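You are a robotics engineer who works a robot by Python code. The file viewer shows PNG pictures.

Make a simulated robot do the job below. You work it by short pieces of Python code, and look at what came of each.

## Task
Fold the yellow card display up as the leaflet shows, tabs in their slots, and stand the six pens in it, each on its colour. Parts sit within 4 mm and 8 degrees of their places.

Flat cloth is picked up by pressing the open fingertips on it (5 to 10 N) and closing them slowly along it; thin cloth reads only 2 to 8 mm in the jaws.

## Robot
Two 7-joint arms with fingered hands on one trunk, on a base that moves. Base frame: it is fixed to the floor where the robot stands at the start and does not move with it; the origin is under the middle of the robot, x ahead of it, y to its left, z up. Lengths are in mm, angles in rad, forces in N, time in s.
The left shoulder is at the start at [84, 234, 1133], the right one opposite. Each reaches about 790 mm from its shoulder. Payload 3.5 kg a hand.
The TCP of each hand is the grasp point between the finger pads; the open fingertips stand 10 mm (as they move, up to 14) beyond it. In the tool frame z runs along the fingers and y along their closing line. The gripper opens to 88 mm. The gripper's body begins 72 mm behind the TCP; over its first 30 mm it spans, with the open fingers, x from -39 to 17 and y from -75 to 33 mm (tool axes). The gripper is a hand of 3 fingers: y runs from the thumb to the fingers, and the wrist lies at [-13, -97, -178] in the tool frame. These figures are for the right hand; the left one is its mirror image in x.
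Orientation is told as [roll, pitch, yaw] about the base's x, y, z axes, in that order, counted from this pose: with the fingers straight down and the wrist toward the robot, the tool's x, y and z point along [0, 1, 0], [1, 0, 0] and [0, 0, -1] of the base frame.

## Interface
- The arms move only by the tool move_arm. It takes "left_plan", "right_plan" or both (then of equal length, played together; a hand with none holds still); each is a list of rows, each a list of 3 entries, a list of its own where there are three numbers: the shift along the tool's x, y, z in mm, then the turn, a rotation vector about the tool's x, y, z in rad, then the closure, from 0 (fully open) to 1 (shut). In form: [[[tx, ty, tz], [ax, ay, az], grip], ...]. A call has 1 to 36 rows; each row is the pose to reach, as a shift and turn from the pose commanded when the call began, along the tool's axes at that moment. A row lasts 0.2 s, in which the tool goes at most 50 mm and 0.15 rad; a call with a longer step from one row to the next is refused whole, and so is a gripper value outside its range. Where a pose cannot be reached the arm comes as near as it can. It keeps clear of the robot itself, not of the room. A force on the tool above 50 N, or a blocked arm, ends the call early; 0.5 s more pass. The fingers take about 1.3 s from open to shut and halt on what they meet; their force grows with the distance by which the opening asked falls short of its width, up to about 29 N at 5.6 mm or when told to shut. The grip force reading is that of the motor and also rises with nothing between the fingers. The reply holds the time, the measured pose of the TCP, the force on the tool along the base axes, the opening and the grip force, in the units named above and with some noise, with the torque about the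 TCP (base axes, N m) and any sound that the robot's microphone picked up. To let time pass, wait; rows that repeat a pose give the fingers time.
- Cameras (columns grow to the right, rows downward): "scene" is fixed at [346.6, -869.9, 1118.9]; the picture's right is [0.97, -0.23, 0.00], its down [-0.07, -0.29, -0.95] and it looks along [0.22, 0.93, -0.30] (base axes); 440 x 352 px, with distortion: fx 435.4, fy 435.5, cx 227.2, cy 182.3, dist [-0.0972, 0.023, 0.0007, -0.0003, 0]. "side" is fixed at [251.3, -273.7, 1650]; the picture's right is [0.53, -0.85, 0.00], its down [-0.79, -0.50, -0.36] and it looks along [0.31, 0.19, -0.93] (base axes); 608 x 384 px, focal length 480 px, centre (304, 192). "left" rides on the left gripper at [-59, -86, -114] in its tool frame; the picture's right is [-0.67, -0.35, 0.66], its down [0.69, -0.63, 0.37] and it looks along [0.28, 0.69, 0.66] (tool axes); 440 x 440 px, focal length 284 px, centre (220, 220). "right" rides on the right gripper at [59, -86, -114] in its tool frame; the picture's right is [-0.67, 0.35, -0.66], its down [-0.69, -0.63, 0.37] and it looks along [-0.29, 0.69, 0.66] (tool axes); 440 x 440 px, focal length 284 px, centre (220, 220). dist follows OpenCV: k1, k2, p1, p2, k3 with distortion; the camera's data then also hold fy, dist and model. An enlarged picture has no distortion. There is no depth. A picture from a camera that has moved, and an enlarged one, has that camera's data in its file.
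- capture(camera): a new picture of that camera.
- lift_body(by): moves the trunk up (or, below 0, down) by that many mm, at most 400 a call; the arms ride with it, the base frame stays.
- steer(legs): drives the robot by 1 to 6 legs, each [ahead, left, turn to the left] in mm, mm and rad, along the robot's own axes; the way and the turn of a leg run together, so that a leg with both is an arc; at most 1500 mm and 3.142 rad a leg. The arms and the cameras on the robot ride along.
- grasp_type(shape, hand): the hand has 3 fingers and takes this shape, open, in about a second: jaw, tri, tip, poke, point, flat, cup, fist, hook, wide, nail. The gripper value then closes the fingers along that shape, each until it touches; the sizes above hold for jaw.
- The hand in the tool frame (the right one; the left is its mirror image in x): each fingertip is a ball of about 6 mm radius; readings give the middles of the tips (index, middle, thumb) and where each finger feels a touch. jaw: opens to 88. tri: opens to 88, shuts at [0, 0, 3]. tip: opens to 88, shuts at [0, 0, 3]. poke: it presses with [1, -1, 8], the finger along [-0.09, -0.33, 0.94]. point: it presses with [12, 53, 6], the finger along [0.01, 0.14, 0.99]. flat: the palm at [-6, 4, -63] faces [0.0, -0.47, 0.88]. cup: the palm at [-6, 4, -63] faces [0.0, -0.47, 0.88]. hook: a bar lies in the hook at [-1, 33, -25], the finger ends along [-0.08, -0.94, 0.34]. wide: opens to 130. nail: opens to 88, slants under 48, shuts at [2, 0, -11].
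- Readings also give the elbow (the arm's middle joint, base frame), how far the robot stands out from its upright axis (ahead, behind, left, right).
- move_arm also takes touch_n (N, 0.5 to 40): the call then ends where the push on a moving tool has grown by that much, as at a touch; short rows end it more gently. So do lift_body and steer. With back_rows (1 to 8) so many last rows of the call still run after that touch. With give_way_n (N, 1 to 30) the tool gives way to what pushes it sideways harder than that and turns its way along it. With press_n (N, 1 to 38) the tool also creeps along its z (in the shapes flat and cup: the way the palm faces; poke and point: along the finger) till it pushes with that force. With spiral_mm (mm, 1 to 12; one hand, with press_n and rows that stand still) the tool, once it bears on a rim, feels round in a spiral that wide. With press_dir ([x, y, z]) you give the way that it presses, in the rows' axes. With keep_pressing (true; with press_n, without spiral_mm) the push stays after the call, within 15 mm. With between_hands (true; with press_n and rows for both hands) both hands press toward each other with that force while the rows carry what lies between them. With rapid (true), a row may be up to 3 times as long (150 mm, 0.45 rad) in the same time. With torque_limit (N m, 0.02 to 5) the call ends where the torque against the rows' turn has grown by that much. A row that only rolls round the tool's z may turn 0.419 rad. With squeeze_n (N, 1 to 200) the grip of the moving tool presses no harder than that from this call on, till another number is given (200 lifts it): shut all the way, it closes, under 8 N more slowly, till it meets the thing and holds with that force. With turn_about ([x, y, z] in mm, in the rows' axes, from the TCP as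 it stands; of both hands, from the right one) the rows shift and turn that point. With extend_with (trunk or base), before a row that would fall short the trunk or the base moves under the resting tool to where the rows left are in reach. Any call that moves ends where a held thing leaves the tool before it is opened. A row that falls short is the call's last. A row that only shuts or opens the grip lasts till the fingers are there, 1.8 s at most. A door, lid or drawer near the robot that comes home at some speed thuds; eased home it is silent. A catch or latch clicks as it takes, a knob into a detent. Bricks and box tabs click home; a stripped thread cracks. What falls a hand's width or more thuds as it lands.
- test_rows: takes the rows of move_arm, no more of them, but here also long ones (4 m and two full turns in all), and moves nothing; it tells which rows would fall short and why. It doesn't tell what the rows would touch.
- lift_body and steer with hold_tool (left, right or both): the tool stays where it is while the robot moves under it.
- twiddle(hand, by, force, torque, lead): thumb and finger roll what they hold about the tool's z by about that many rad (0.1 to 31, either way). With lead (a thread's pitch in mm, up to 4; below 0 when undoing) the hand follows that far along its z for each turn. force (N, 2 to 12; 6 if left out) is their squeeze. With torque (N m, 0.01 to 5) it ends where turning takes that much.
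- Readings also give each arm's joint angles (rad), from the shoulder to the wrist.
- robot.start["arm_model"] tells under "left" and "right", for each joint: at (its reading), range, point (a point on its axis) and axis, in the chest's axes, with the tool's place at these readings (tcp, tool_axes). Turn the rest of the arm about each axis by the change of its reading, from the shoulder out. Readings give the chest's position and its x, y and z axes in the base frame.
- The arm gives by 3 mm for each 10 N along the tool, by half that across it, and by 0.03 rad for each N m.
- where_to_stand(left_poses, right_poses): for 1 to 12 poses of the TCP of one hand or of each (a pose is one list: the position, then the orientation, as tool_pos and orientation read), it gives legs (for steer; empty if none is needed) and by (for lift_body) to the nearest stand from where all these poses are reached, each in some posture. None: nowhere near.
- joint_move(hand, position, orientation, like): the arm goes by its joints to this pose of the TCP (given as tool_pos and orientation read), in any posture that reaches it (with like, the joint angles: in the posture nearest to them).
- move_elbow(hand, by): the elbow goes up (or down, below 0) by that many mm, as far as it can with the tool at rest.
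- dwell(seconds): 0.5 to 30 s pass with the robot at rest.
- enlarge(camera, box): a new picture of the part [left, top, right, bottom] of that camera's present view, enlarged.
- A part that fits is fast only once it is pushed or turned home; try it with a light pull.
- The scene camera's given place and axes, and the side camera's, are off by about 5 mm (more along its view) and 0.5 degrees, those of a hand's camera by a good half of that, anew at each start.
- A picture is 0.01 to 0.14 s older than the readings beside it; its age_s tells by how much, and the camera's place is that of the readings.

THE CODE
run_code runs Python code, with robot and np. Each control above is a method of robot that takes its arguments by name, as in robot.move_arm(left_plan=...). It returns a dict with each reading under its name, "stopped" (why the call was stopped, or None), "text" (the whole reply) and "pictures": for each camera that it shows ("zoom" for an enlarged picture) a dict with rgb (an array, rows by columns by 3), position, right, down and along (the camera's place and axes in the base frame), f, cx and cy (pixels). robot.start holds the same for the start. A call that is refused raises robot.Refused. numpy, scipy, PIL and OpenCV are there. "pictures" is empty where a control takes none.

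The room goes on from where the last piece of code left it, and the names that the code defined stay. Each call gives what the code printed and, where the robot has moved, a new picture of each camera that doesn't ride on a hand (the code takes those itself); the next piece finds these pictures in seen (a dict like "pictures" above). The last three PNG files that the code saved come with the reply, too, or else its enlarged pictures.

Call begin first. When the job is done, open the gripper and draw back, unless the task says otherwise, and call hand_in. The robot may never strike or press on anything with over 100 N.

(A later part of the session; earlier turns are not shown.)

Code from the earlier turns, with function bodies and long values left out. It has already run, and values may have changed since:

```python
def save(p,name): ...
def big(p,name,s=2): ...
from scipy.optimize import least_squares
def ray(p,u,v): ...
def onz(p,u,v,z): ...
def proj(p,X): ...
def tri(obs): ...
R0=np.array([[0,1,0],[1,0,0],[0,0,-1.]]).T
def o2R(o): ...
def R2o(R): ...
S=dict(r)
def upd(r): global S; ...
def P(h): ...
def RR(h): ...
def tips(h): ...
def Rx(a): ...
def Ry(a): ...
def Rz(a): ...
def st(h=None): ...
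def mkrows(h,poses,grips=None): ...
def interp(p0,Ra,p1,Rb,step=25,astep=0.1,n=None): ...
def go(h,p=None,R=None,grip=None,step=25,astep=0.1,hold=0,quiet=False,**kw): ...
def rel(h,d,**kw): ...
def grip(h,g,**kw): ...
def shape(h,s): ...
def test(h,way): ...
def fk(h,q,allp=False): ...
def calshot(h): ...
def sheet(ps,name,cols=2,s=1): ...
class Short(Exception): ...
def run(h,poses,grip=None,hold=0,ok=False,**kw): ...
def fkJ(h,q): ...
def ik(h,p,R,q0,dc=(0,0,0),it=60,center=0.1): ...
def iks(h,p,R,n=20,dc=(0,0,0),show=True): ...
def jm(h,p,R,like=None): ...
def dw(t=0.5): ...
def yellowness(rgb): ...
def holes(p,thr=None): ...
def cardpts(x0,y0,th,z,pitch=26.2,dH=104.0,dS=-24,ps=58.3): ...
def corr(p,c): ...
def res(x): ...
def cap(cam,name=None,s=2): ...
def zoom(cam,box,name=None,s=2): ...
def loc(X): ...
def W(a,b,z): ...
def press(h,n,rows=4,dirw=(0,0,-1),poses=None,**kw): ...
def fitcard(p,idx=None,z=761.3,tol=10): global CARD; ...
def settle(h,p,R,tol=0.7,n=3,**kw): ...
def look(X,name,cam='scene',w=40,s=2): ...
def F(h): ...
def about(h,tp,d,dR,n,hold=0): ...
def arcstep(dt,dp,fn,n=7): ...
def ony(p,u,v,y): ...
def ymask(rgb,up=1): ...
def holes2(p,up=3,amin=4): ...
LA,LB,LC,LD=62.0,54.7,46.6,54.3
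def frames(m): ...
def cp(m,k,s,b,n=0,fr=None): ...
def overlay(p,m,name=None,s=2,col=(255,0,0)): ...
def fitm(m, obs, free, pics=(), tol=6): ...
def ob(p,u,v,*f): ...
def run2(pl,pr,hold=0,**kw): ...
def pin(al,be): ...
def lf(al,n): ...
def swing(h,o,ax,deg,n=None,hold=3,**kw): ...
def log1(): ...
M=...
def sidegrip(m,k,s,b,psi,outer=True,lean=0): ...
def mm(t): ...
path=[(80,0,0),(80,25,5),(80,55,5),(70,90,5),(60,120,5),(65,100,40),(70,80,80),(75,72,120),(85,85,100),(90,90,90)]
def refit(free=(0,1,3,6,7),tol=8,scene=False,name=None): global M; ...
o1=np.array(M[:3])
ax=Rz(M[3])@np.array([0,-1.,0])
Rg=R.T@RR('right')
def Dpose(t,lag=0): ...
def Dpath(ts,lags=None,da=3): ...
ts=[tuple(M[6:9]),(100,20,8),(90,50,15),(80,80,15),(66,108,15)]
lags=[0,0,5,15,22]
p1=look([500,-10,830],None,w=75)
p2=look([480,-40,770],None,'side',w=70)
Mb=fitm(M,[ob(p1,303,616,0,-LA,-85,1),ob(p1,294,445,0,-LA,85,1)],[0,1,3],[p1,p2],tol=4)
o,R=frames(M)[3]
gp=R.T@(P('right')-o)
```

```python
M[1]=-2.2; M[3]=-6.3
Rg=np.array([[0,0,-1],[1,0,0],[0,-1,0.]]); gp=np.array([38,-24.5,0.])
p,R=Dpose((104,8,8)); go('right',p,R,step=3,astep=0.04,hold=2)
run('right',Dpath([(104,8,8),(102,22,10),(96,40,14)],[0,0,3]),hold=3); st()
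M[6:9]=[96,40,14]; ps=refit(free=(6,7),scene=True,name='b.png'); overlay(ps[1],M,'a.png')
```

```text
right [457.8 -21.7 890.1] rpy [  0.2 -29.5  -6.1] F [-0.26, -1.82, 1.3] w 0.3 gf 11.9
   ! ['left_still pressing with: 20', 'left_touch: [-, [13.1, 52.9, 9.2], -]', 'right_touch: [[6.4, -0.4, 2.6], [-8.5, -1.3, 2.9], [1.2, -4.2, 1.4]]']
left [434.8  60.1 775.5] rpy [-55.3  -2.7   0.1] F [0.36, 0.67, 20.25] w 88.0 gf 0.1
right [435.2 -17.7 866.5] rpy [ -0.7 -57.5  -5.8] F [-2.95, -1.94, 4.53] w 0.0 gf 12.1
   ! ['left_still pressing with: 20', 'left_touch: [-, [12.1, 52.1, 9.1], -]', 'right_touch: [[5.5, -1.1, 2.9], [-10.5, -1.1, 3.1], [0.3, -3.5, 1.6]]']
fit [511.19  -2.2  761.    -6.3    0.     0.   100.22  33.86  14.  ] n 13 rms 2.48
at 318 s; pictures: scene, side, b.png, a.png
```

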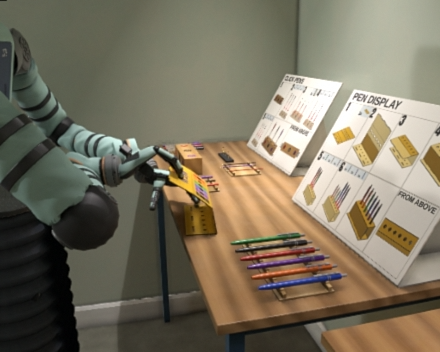

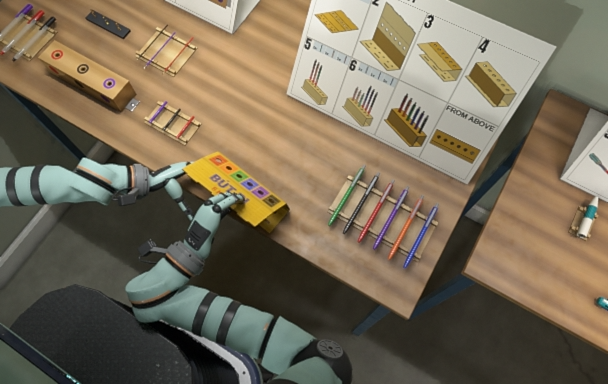

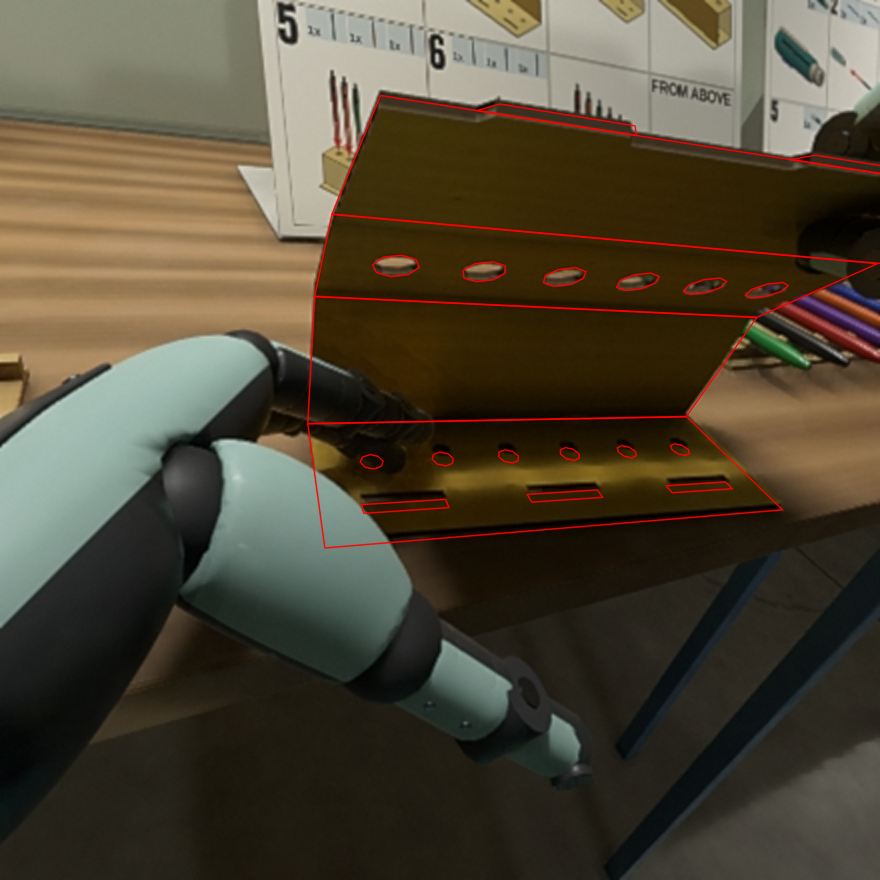

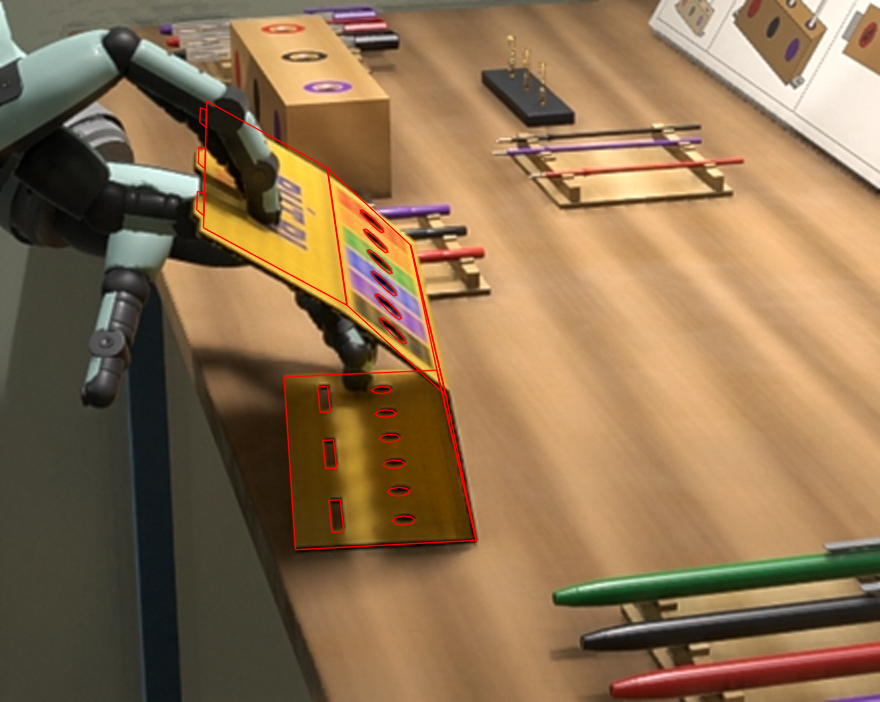

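```python
run('right',Dpath([(96,40,14),(88,60,15),(79,82,15)],[3,10,16]),hold=3); st()
M[6:9]=[79,82,15]; p1=look(cp(M,1,40,0),None,w=65); overlay(p1,M,'a.png')
run('right',Dpath([(79,82,15),(68,105,14)],[16,22]),hold=3); st()
M[6:9]=[68,105,14]; p1=look(cp(M,1,40,0),None,w=65); overlay(p1,M,'b.png'); p3=cap('left'); overlay(p3,M,'c.png')
```

```text
left [435.   60.2 775.5] rpy [-55.3  -2.6  -0.1] F [0.39, -0.85, 20.23] w 87.9 gf 0.0
right [438.8 -20.1 832.4] rpy [  0.5 -69.8  -6.8] F [-1.17, 2.6, 1.85] w 0.9 gf 12.2
   ! ['left_still pressing with: 20', 'left_touch: [-, [12.3, 51.9, 10.4], -]', 'right_touch: [[4.2, -0.8, 3.1], [-8.4, -0.4, 4.3], [1.5, -3.5, 1.6]]']
left [434.4  59.6 775.1] rpy [-55.6  -2.6   0. ] F [0.74, 1.16, 18.73] w 85.7 gf 0.0
right [444.8 -18.9 814.3] rpy [  0.1 -75.3  -6.2] F [-2.64, -2.47, 6.96] w 0.9 gf 11.9
   ! ['left_still pressing with: 20', 'left_touch: [[-13.6, 32.8, -42.5], [11.6, 53.1, 8.5], -]', 'right_touch: [[5.1, 0.1, 4.5], [-7.5, 1.2, 4.7], [0.9, -3.2, 0.8]]']
at 324 s; pictures: scene, side, a.png, b.png, c.png
```

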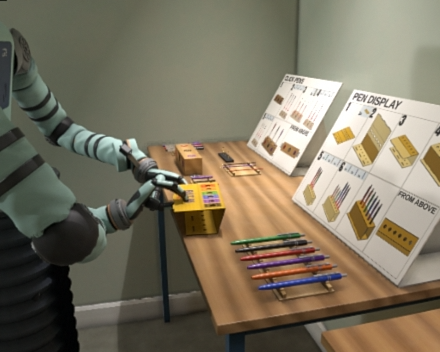

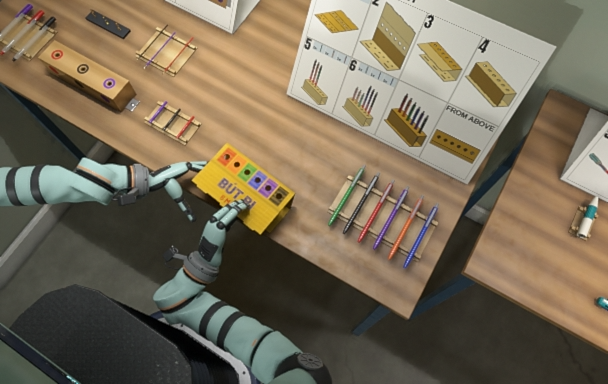

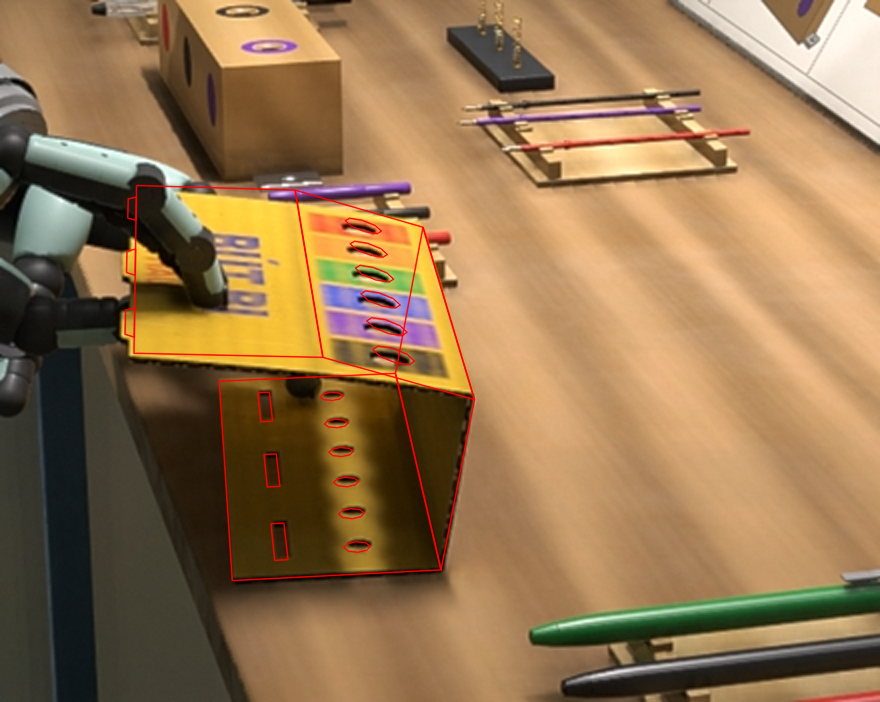

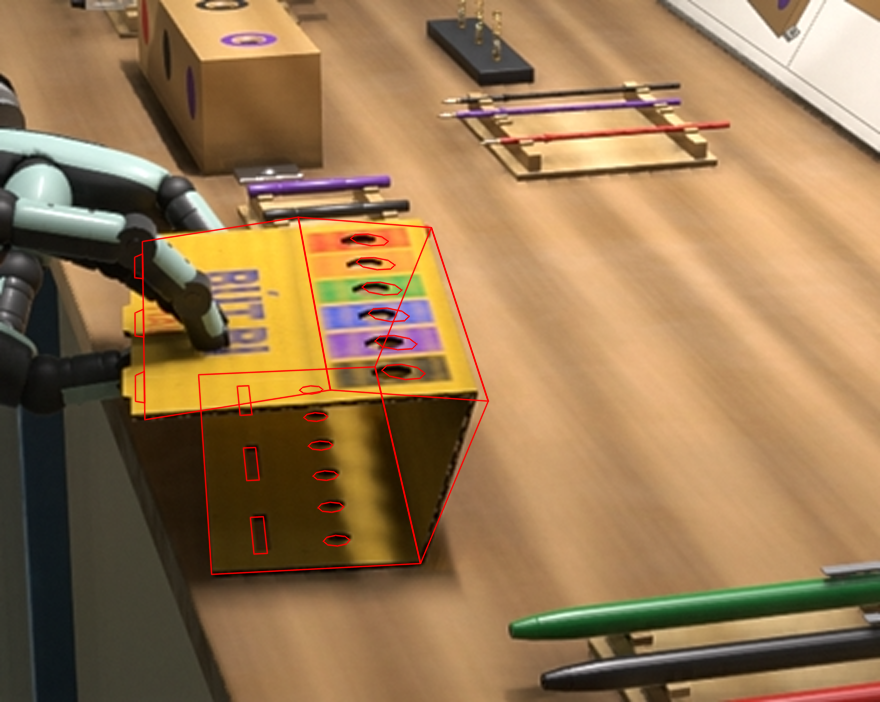

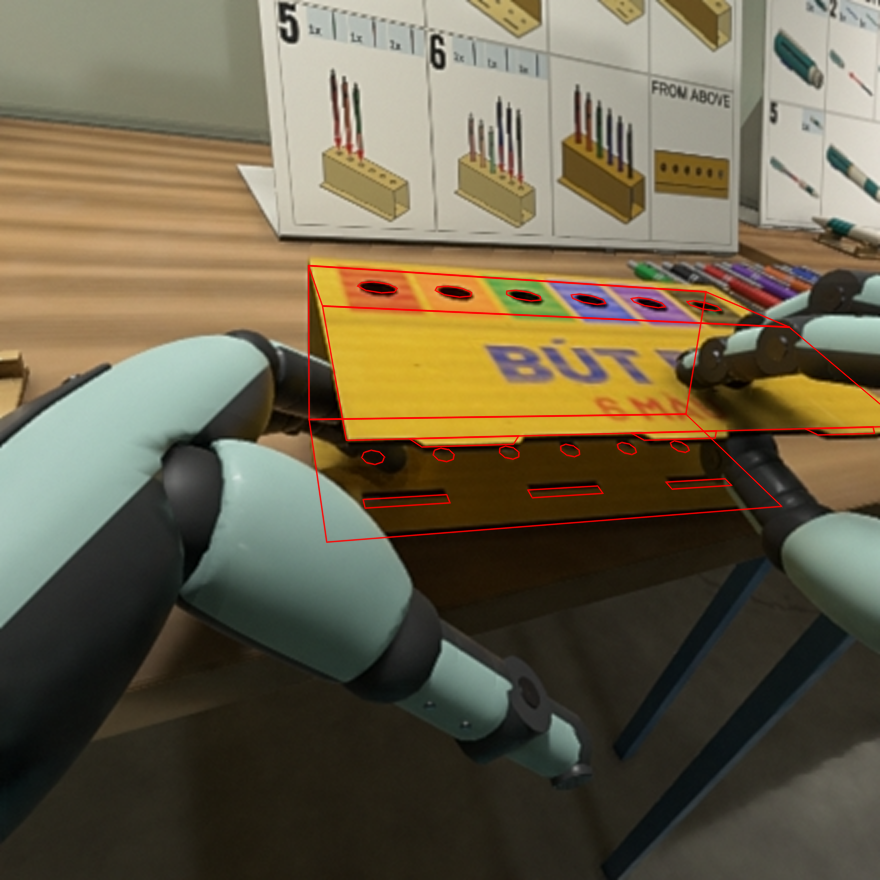

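```python
run('right',Dpath([(68,105,14),(79,82,12),(86,70,5)],[22,16,8]),hold=3); st()
grip('right',0.7)
p,R=P('right'),RR('right'); go('right',p-R[:,2]*45,R,step=8,hold=1)
M[6:9]=[86,68,3]; ps=refit(free=(6,7),scene=True,name='b.png'); overlay(ps[1],M,'a.png')
```

```text
left [434.6  59.5 776.7] rpy [-55.5  -2.6  -0.1] F [-0.56, -0.67, 21.44] w 87.9 gf 0.0
right [436.9 -18.  845.1] rpy [  0.3 -62.7  -6.5] F [-0.38, -0.02, 0.72] w 0.1 gf 11.8
   ! ['left_still pressing with: 20', 'left_touch: [-, [13.4, 51.9, 9.0], -]', 'right_touch: [[4.8, 0.3, 2.9], [-8.6, 0.6, 3.8], [1.1, -2.7, 1.3]]']
right [437.  -17.9 845. ] rpy [  0.3 -62.7  -6.7] F [-0.04, -0.2, 0.25] w 27.0 gf 0.0
   ! ['left_still pressing with: 20', 'left_touch: [-, [13.0, 52.3, 9.1], -]']
right [396.8 -13.1 865.5] rpy [  0.3 -62.6  -6.6] F [0.3, 0.1, 0.1] w 27.3 gf 0.0
   ! ['left_still pressing with: 20', 'left_touch: [-, [13.2, 51.7, 8.5], -]']
fit [511.19  -2.2  761.    -6.3    0.     0.   120.99 -53.46   3.  ] n 15 rms 3.19
at 331 s; pictures: scene, side, b.png, a.png
```

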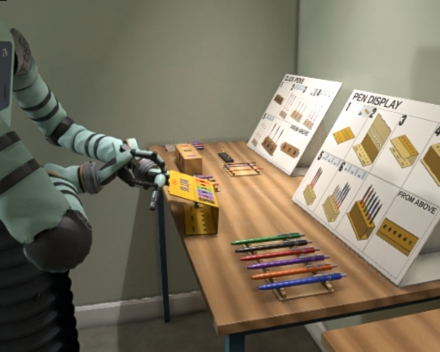

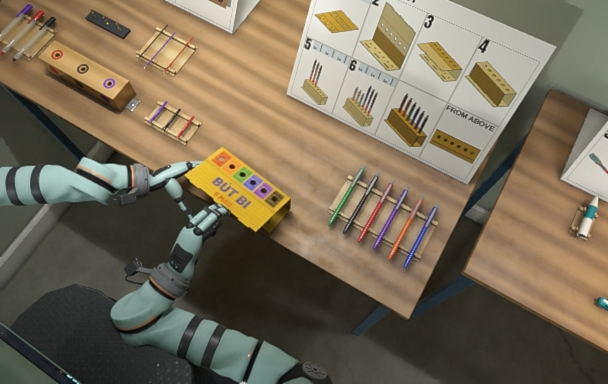

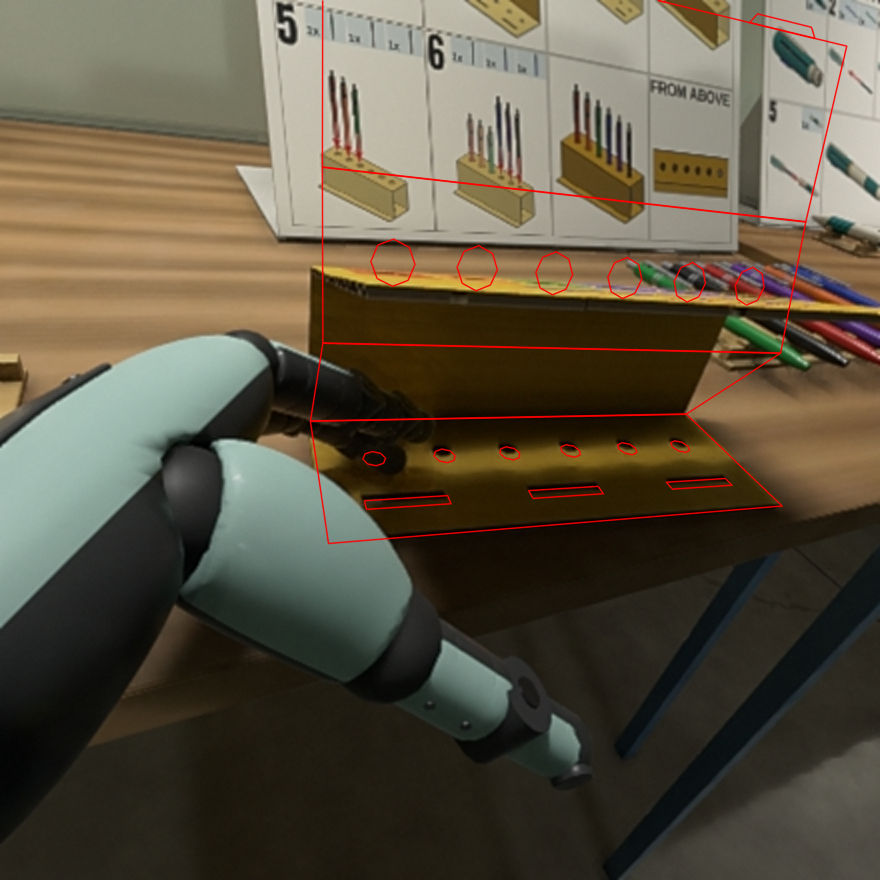

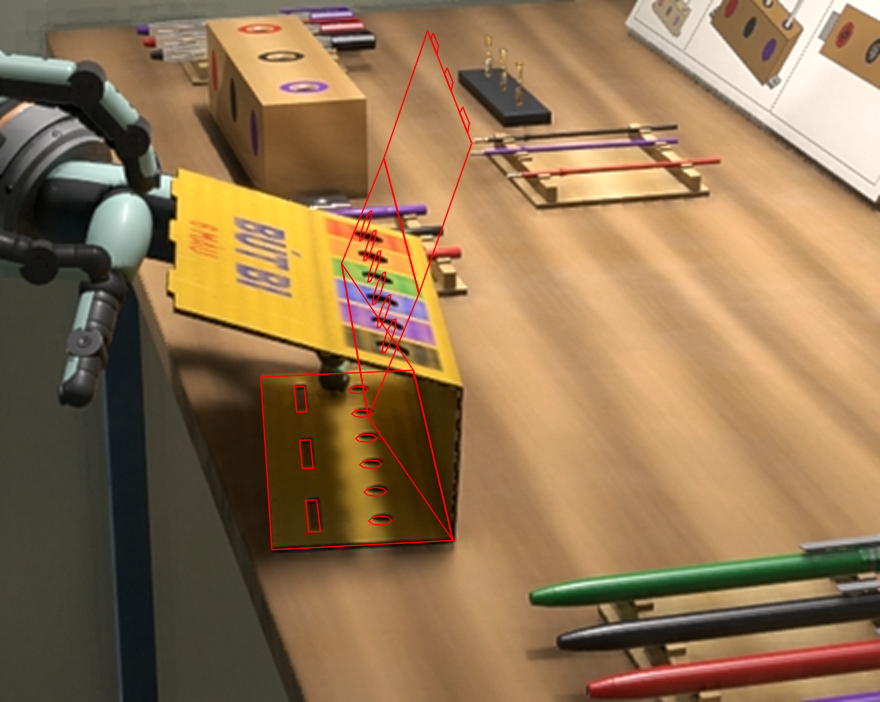

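```python
p1=ps[1]; M[6:9]=[86,70,2]
M=fitm(M,[ob(p1,461,387,1,LB,-85,-1),ob(p1,173,312,3,LD,-85,0),ob(p1,178,169,3,LD,85,-1),ob(p1,421,238,1,LB,85,-1)],[6,7,8]); overlay(p1,M,'a.png')
go('right',[390,-80,920],Rz(15)@Ry(-45)@R0)
go('right',[430,-220,960],Rz(30)@Ry(-15)@R0)
print(S['right_joint angles'])
PSI=20
path=[tuple(M[6:9]),(95,60,40),(97,55,85),(96,55,121),(92,80,98),(90,90,90)]
p,R=sidegrip(mm(path[0]),3,28,-72,PSI); print(p,np.degrees(R2o(R)))
cands=[]
for q,mg,el in iks('right',p,R,n=30,show=False)[:7]:
    q0=q.copy(); worst=9;err=0; mn6=9
    for a,b in zip(path[:-1],path[1:]):
        for f in (0.25,.5,0.75,1):
            p_,R_=sidegrip(mm(np.array(a)*(1-f)+np.array(b)*f),3,28,-72,PSI); q,e,mg,ps_=ik('right',p_,R_,q,it=12,center=0.02); worst=min(worst,mg); err=max(err,e); mn6=min(mn6,abs(q[5]))
    print('  ',q0,el.round(),'->',q,ps_[3].round(),'margin %.2f err %.1f min6 %.2f'%(worst,err,mn6)); cands.append(q0)
```

```text
fit [511.19  -2.2  761.    -6.3    0.     0.    87.28  64.74  16.43] n 4 rms 0.81
right [392.  -69.4 910.1] rpy [ -1.  -48.3  11.7] F [-0.4, -0.5, 0.1] w 27.4 gf 0.0
   ! ['left_still pressing with: 20', 'left_touch: [-, [13.0, 52.2, 10.2], -]', 'right hand out of reach, approached as far as the arm can: row 5 (row 5: joint 4 at its end (1 is at the shoulder); short by 16.0 mm and 0.087 rad)']
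Traceback (most recent call last):
  File "code59", line 4, in <module>
    go('right',[390,-80,920],Rz(15)@Ry(-45)@R0)
    ~~^^^^^^^^^^^^^^^^^^^^^^^^^^^^^^^^^^^^^^^^^
  File "code9", line 40, in go
    r=run(h,interp(P(h),RR(h),p,R,step,astep),grip,hold,**kw)
  File "code13", line 9, in run
    if 'out of reach' in r['text']: st(h); raise Short('short')
                                           ^^^^^^^^^^^^^^^^^^^^
Short: short
at 332 s; pictures: scene, side, a.png
```

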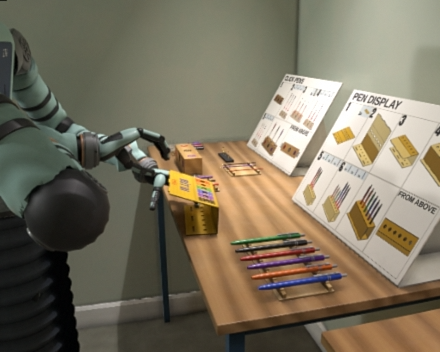

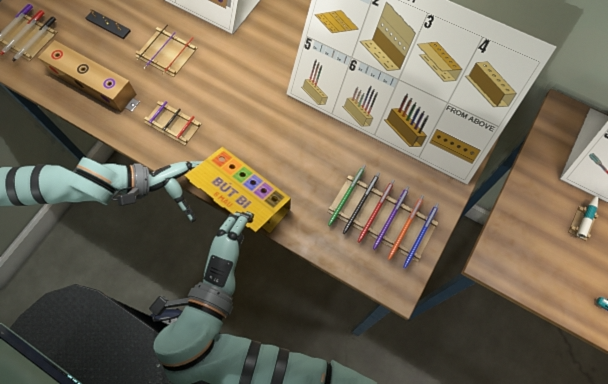

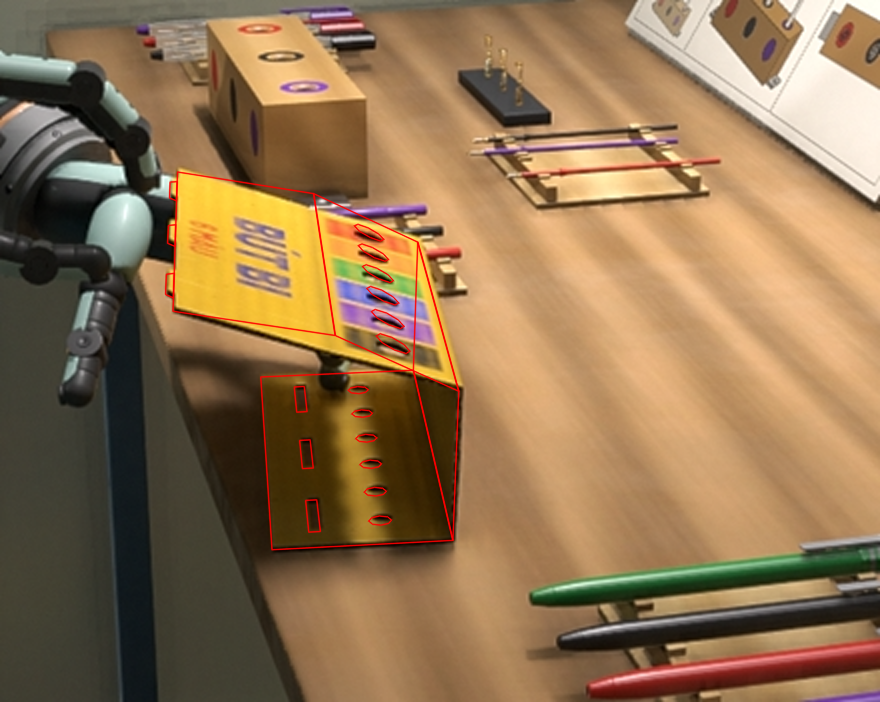

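```python
M[6:9]=[87.3,73,1]
go('right',[460,-200,940],Rz(30)@Ry(-15)@R0)
print(S['right_joint angles'])
PSI=20
path=[tuple(M[6:9]),(95,60,40),(97,55,85),(96,55,121),(92,80,98),(90,90,90)]
p,R=sidegrip(mm(path[0]),3,28,-72,PSI); print(p,np.degrees(R2o(R)))
cands=[]
for q,mg,el in iks('right',p,R,n=30,show=False)[:7]:
    q0=q.copy(); worst=9;err=0; mn6=9
    for a,b in zip(path[:-1],path[1:]):
        for f in (0.25,.5,0.75,1):
            p_,R_=sidegrip(mm(np.array(a)*(1-f)+np.array(b)*f),3,28,-72,PSI); q,e,mg,ps_=ik('right',p_,R_,q,it=12,center=0.02); worst=min(worst,mg); err=max(err,e); mn6=min(mn6,abs(q[5]))
    print('  ',q0,el.round(),'->',q,ps_[3].round(),'margin %.2f err %.1f min6 %.2f'%(worst,err,mn6)); cands.append(q0)
```

```text
right [393.2 -69.6 909.6] rpy [ -1.1 -48.   11.7] F [-0.5, -0.4, 0.2] w 27.4 gf 0.1
   ! ['left_still pressing with: 20', 'left_touch: [-, [13.5, 52.1, 8.9], -]', 'right hand out of reach, approached as far as the arm can: row 1 (row 1: joint 4 at its end (1 is at the shoulder); short by 20.0 mm and 0.087 rad)']
Traceback (most recent call last):
  File "code60", line 3, in <module>
    go('right',[460,-200,940],Rz(30)@Ry(-15)@R0)
    ~~^^^^^^^^^^^^^^^^^^^^^^^^^^^^^^^^^^^^^^^^^^
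  File "code9", line 40, in go
    r=run(h,interp(P(h),RR(h),p,R,step,astep),grip,hold,**kw)
  File "code13", line 9, in run
    if 'out of reach' in r['text']: st(h); raise Short('short')
                                           ^^^^^^^^^^^^^^^^^^^^
Short: short
at 333 s; pictures: scene, side
```

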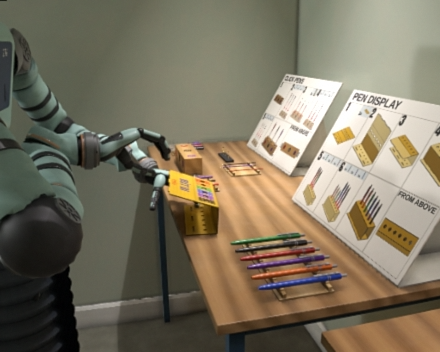

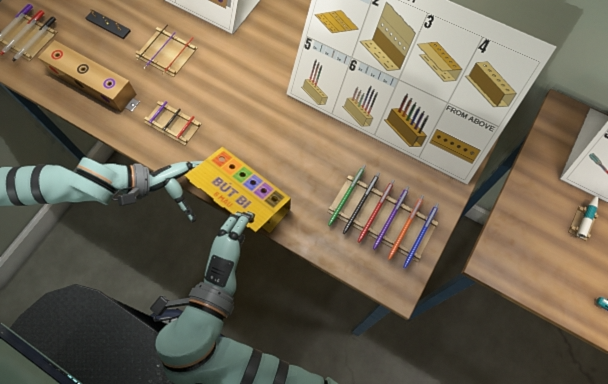

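```python
rel('right',[110,0,5])
go('right',[540,-200,940],Rz(30)@Ry(-15)@R0)
print(S['right_joint angles'])
PSI=20
path=[tuple(M[6:9]),(95,60,40),(97,55,85),(96,55,121),(92,80,98),(90,90,90)]
p,R=sidegrip(mm(path[0]),3,28,-72,PSI); print(p,np.degrees(R2o(R)))
cands=[]
for q,mg,el in iks('right',p,R,n=30,show=False)[:7]:
    q0=q.copy(); worst=9;err=0; mn6=9
    for a,b in zip(path[:-1],path[1:]):
        for f in (0.25,.5,0.75,1):
            p_,R_=sidegrip(mm(np.array(a)*(1-f)+np.array(b)*f),3,28,-72,PSI); q,e,mg,ps_=ik('right',p_,R_,q,it=12,center=0.02); worst=min(worst,mg); err=max(err,e); mn6=min(mn6,abs(q[5]))
    print('  ',q0,el.round(),'->',q,ps_[3].round(),'margin %.2f err %.1f min6 %.2f'%(worst,err,mn6)); cands.append(q0)
```

```text
right [501.9 -70.4 913.9] rpy [ -1.1 -48.2  11.9] F [0.3, -0.4, -0.4] w 27.4 gf 0.1
   ! ['left_still pressing with: 20', 'left_touch: [-, [13.1, 52.0, 7.7], -]']
right [ 539.4 -198.4  940.8] rpy [ -0.1 -15.1  30. ] F [-0.1, -0.5, -0.2] w 27.4 gf 0.0
   ! ['left_still pressing with: 20', 'left_touch: [-, [12.8, 53.3, 8.9], -]']
[1.518, 1.44, -1.499, 2.084, 1.009, -0.607, 1.112]
[435.88 -66.32 840.33] [-110.    71.3  173.7]
   [ 0.75  0.74 -0.68  1.51 -1.65  1.64 -1.61] [ 253. -401.  937.] -> [ 0.27  0.68 -0.63  1.88 -2.49  0.27 -1.98] [ 124. -412.  874.] margin 0.26 err 0.0 min6 0.27
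   [ 1.3   0.97 -1.6   1.53 -0.71  1.12 -1.87] [ 318. -414. 1068.] -> [ 1.39  0.9  -2.16  1.89 -0.76 -1.07 -2.14] [ 331. -396. 1070.] margin 0.25 err 0.0 min6 0.00
   [ 0.78  0.77 -0.74  1.51  2.5  -1.59  2.47] [ 258. -406.  947.] -> [ 0.23  0.62 -0.56  1.88  0.95 -0.33  1.11] [ 113. -400.  863.] margin 0.50 err 0.0 min6 0.33
   [ 1.73  0.82 -2.31  1.52 -2.51 -1.1   1.34] [ 361. -350. 1148.] -> [ 0.3   0.72 -0.68  1.88 -2.64  0.23 -1.77] [ 132. -420.  882.] margin 0.02 err 1.3 min6 0.00
   [ 0.58  0.12  0.1   1.5   2.5  -2.81 -2.98] [ 214. -259.  852.] -> [ 0.76 -0.24  0.96  1.43  2.61 -2.84 -2.98] [ 233. -165.  872.] margin 0.02 err 461.8 min6 2.84
at 337 s; pictures: scene, side
```

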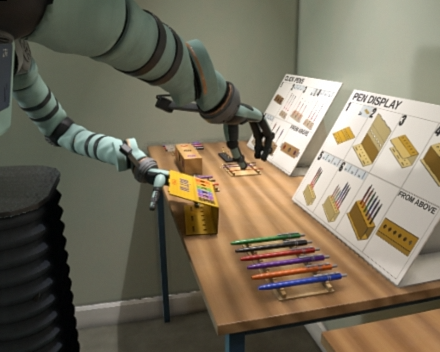

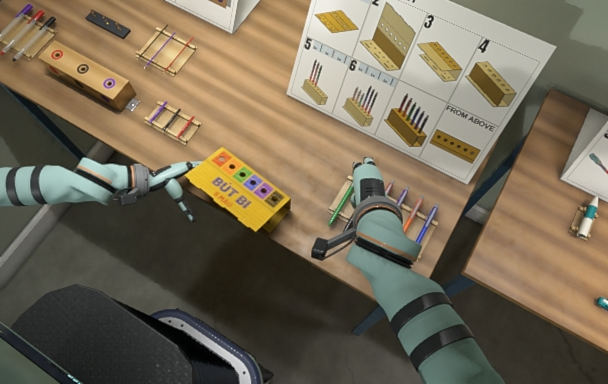

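```python
RL2=Rz(-6.3)@Rx(-63)@R0@Rx(17)
tm=np.array([8.7,50.3,2.8])
press('left',2,8)
rel('left',[0,3,7],step=2,hold=1); print(tips('left')[1])
rel('left',[3,42,18],step=8); 
t0=cp(M,0,-23.7,66,7)
test('left',[(t0+[4,45,30]-RL2@tm,RL2),(t0-RL2@tm,RL2)])
go('left',t0+[4,45,30]-RL2@tm,RL2,step=8,astep=0.05,hold=1); print(tips('left'),S['left_elbow'])
look(t0+[-20,80,30],'a.png','side',w=110); cap('left','b.png')
```

```text
left [435.   58.8 781.8] rpy [-55.   -0.4  -0.1] F [0.59, -0.92, 7.76] w 87.1 gf 0.0
left [434.   62.1 787.2] rpy [-54.9  -0.2   0.1] F [0.4, 1.1, -0.3] w 88.1 gf 0.0
[484.63  65.21 777.91]
left [436.6 105.9 803.9] rpy [-54.9  -0.2   0.1] F [0.8, -0.6, -0.2] w 88.1 gf 0.1
every row is in reach
left fingertips at the last pose, as now bent (base frame): [[495.0, 60.0, 783.0], [495.0, 65.0, 770.0], [403.0, 99.0, 792.0]]
left [454.4 126.6 815.8] rpy [-63.9   7.5 -21.5] F [-1.1, -1.1, 0.1] w 88.1 gf 0.1
[[499.7  104.23 812.81]
 [500.43 110.08 799.42]
 [407.34 144.5  821.81]] [306.3, 440.3, 1121.7]
at 345 s; pictures: scene, side, a.png, b.png
```

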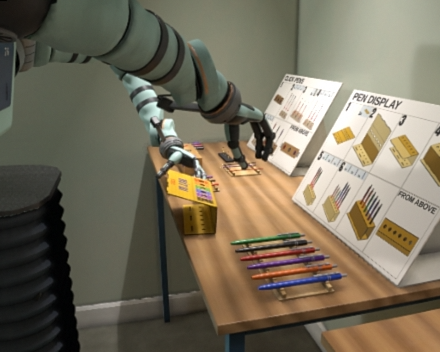

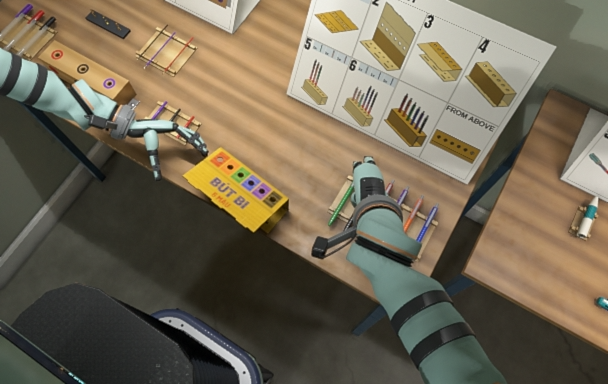

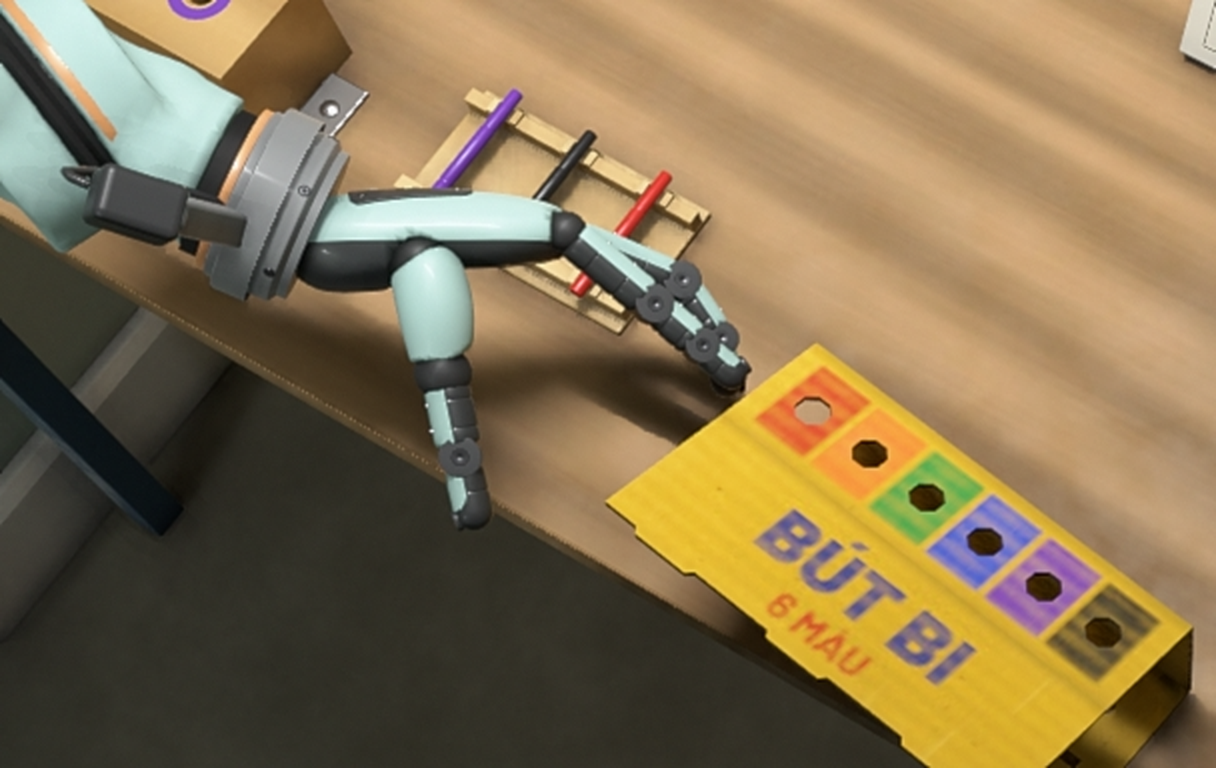

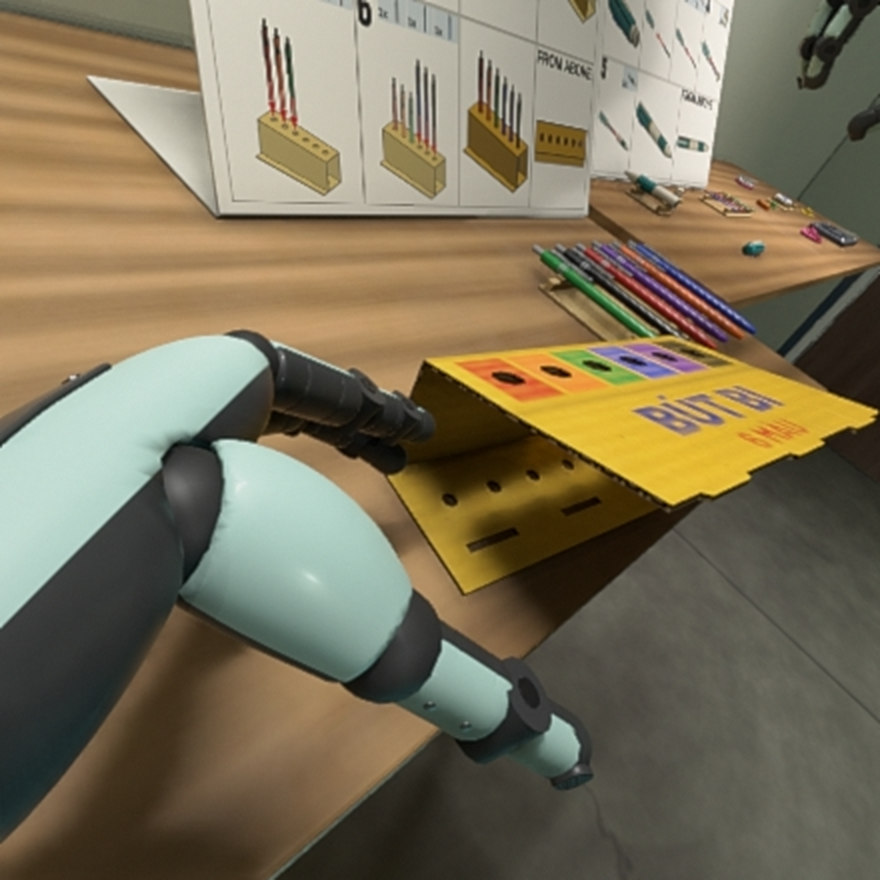

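```python
p1=look(cp(M,1,40,0)+[-20,0,0],'a.png',w=55); p2=look(cp(M,2,40,0),'b.png','side',w=80); p3=zoom('left',[170,150,440,330],'c.png')
```

```text
at 345 s; pictures: a.png, b.png, c.png
```

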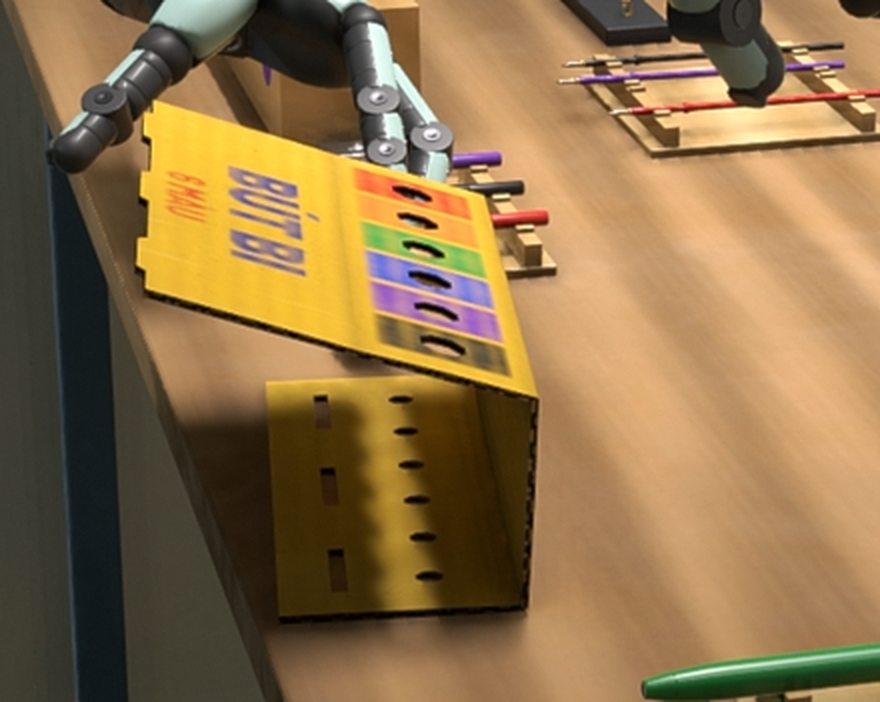

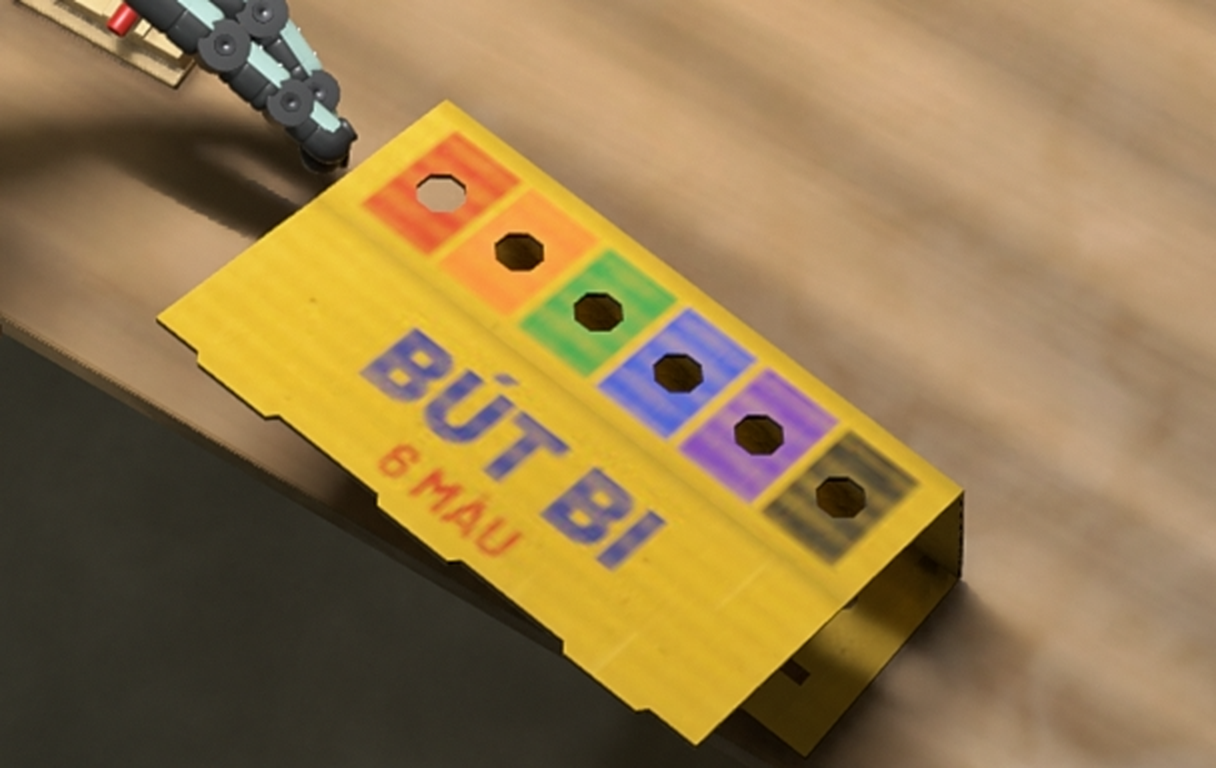

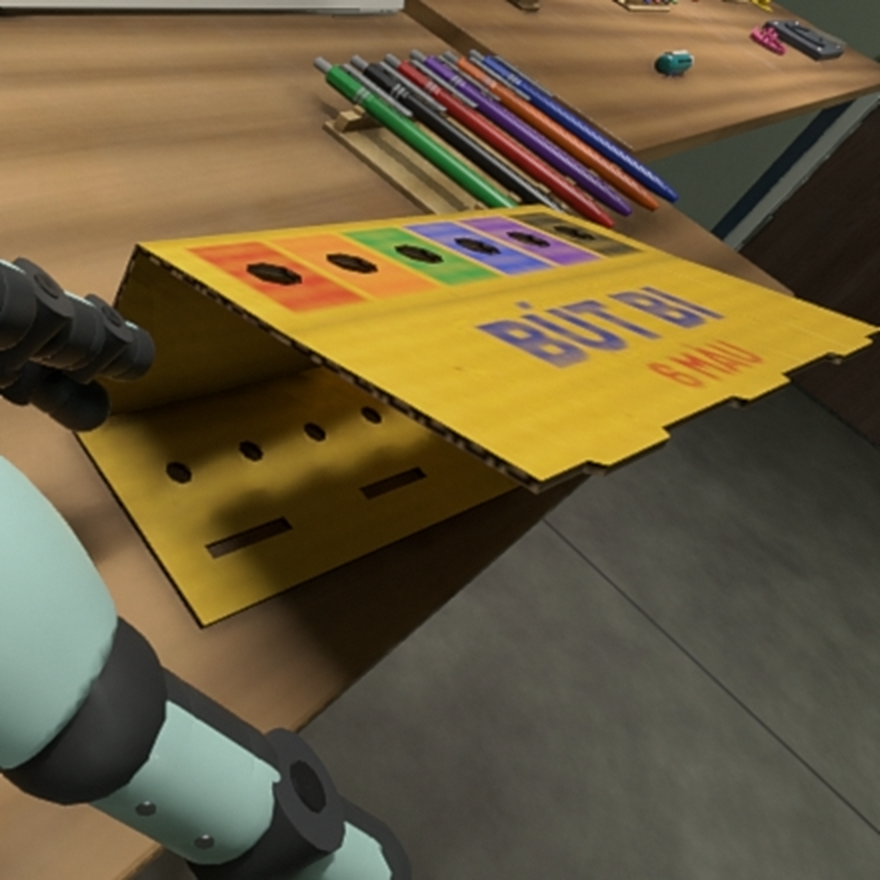

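```python
def obsl():
    o=[ob(p1,279,616,0,-LA,-85,1),ob(p1,266,382,0,-LA,85,1),ob(p1,526,607,0,0,-85,0),ob(p1,535,399,1,LB,-85,0),ob(p1,146,290,3,LD,-85,-1),ob(p1,153,100,3,LD,85,-1),
       ob(p2,156,319,3,LD,85,-1),ob(p2,696,745,3,LD,-85,-1),ob(p2,446,99,2,-0.5,85,-1),ob(p2,963,491,2,-0.5,-85,-1),ob(p2,805,756,0,-LA,-85,1),
       ob(p3,203,625,0,-LA,85,1),ob(p3,540,481,3,LD,85,-1),ob(p3,137,245,2,-0.5,85,-1)]
    for i,(u,v) in enumerate([(441,193),(519,251),(598,312),(678,373),(759,435),(841,497)]): o.append(ob(p2,u,v,2,LC/2,(2.5-i)*26,0))
    for i,(u,v) in enumerate([(400,399),(406,431),(411,465),(417,499),(423,537),(429,576)]): o.append(ob(p1,u,v,0,-LC/2,(2.5-i)*26,1))
    for i,(u,v) in enumerate([(413,193),(418,220),(424,249),(430,279),(436,311),(442,345)]): o.append(ob(p1,u,v,2,LC/2,(2.5-i)*26,-1))
    for i,(u,v) in enumerate([(178,472),(251,451),(315,432),(372,414)]): o.append(ob(p3,u,v,0,-LC/2,(2.5-i)*26,1))
    for i,(u,v) in enumerate([(274,273),(352,263),(419,253),(477,245)]): o.append(ob(p3,u,v,2,LC/2,(2.5-i)*26,-1))
    return o
def f(z):
    global LA,LB,LC,LD
    LA,LB,LC,LD=z[6:10]; m=np.array([z[0],z[1],761,z[2],0,0,z[3],z[4],z[5]]); fr=frames(m); out=[]
    for p,u,v,ft in obsl():
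        X=cp(m,*ft,fr)+(z[10:13] if p is p3 else z[13:16] if p is p2 else 0); out+=list((proj(p,X)-[u,v])*((X-p['position'])@p['along'])/p['f'])
    return np.r_[out,z[10:16]*0.3]
s=least_squares(f,[509,-2,-6.3,87,73,1,62,54.7,46.6,54.3,0,0,0,0,0,0],loss='soft_l1',f_scale=.5); print(s.x,np.sqrt(np.mean(s.fun**2))); f(s.x)
M=np.array([s.x[0],s.x[1],761,s.x[2],0,0,*s.x[3:6]])
FE=[(0,-LC/2,(2.5-i)*26) for i in range(6)]+[(2,LC/2,(2.5-i)*26) for i in range(6)]+[(0,-LC/2-23.25,(1-i)*57.8) for i in range(3)]
overlay(p1,M,'a.png'); overlay(p3,M,'b.png')
```

```text
[508.47   0.73  -6.33  86.75  73.5    1.69  61.58  55.61  45.37  54.49  -0.96  -0.11  -0.2    0.31  -0.16  -0.25] 0.17015368034452838
at 345 s; pictures: a.png, b.png
```

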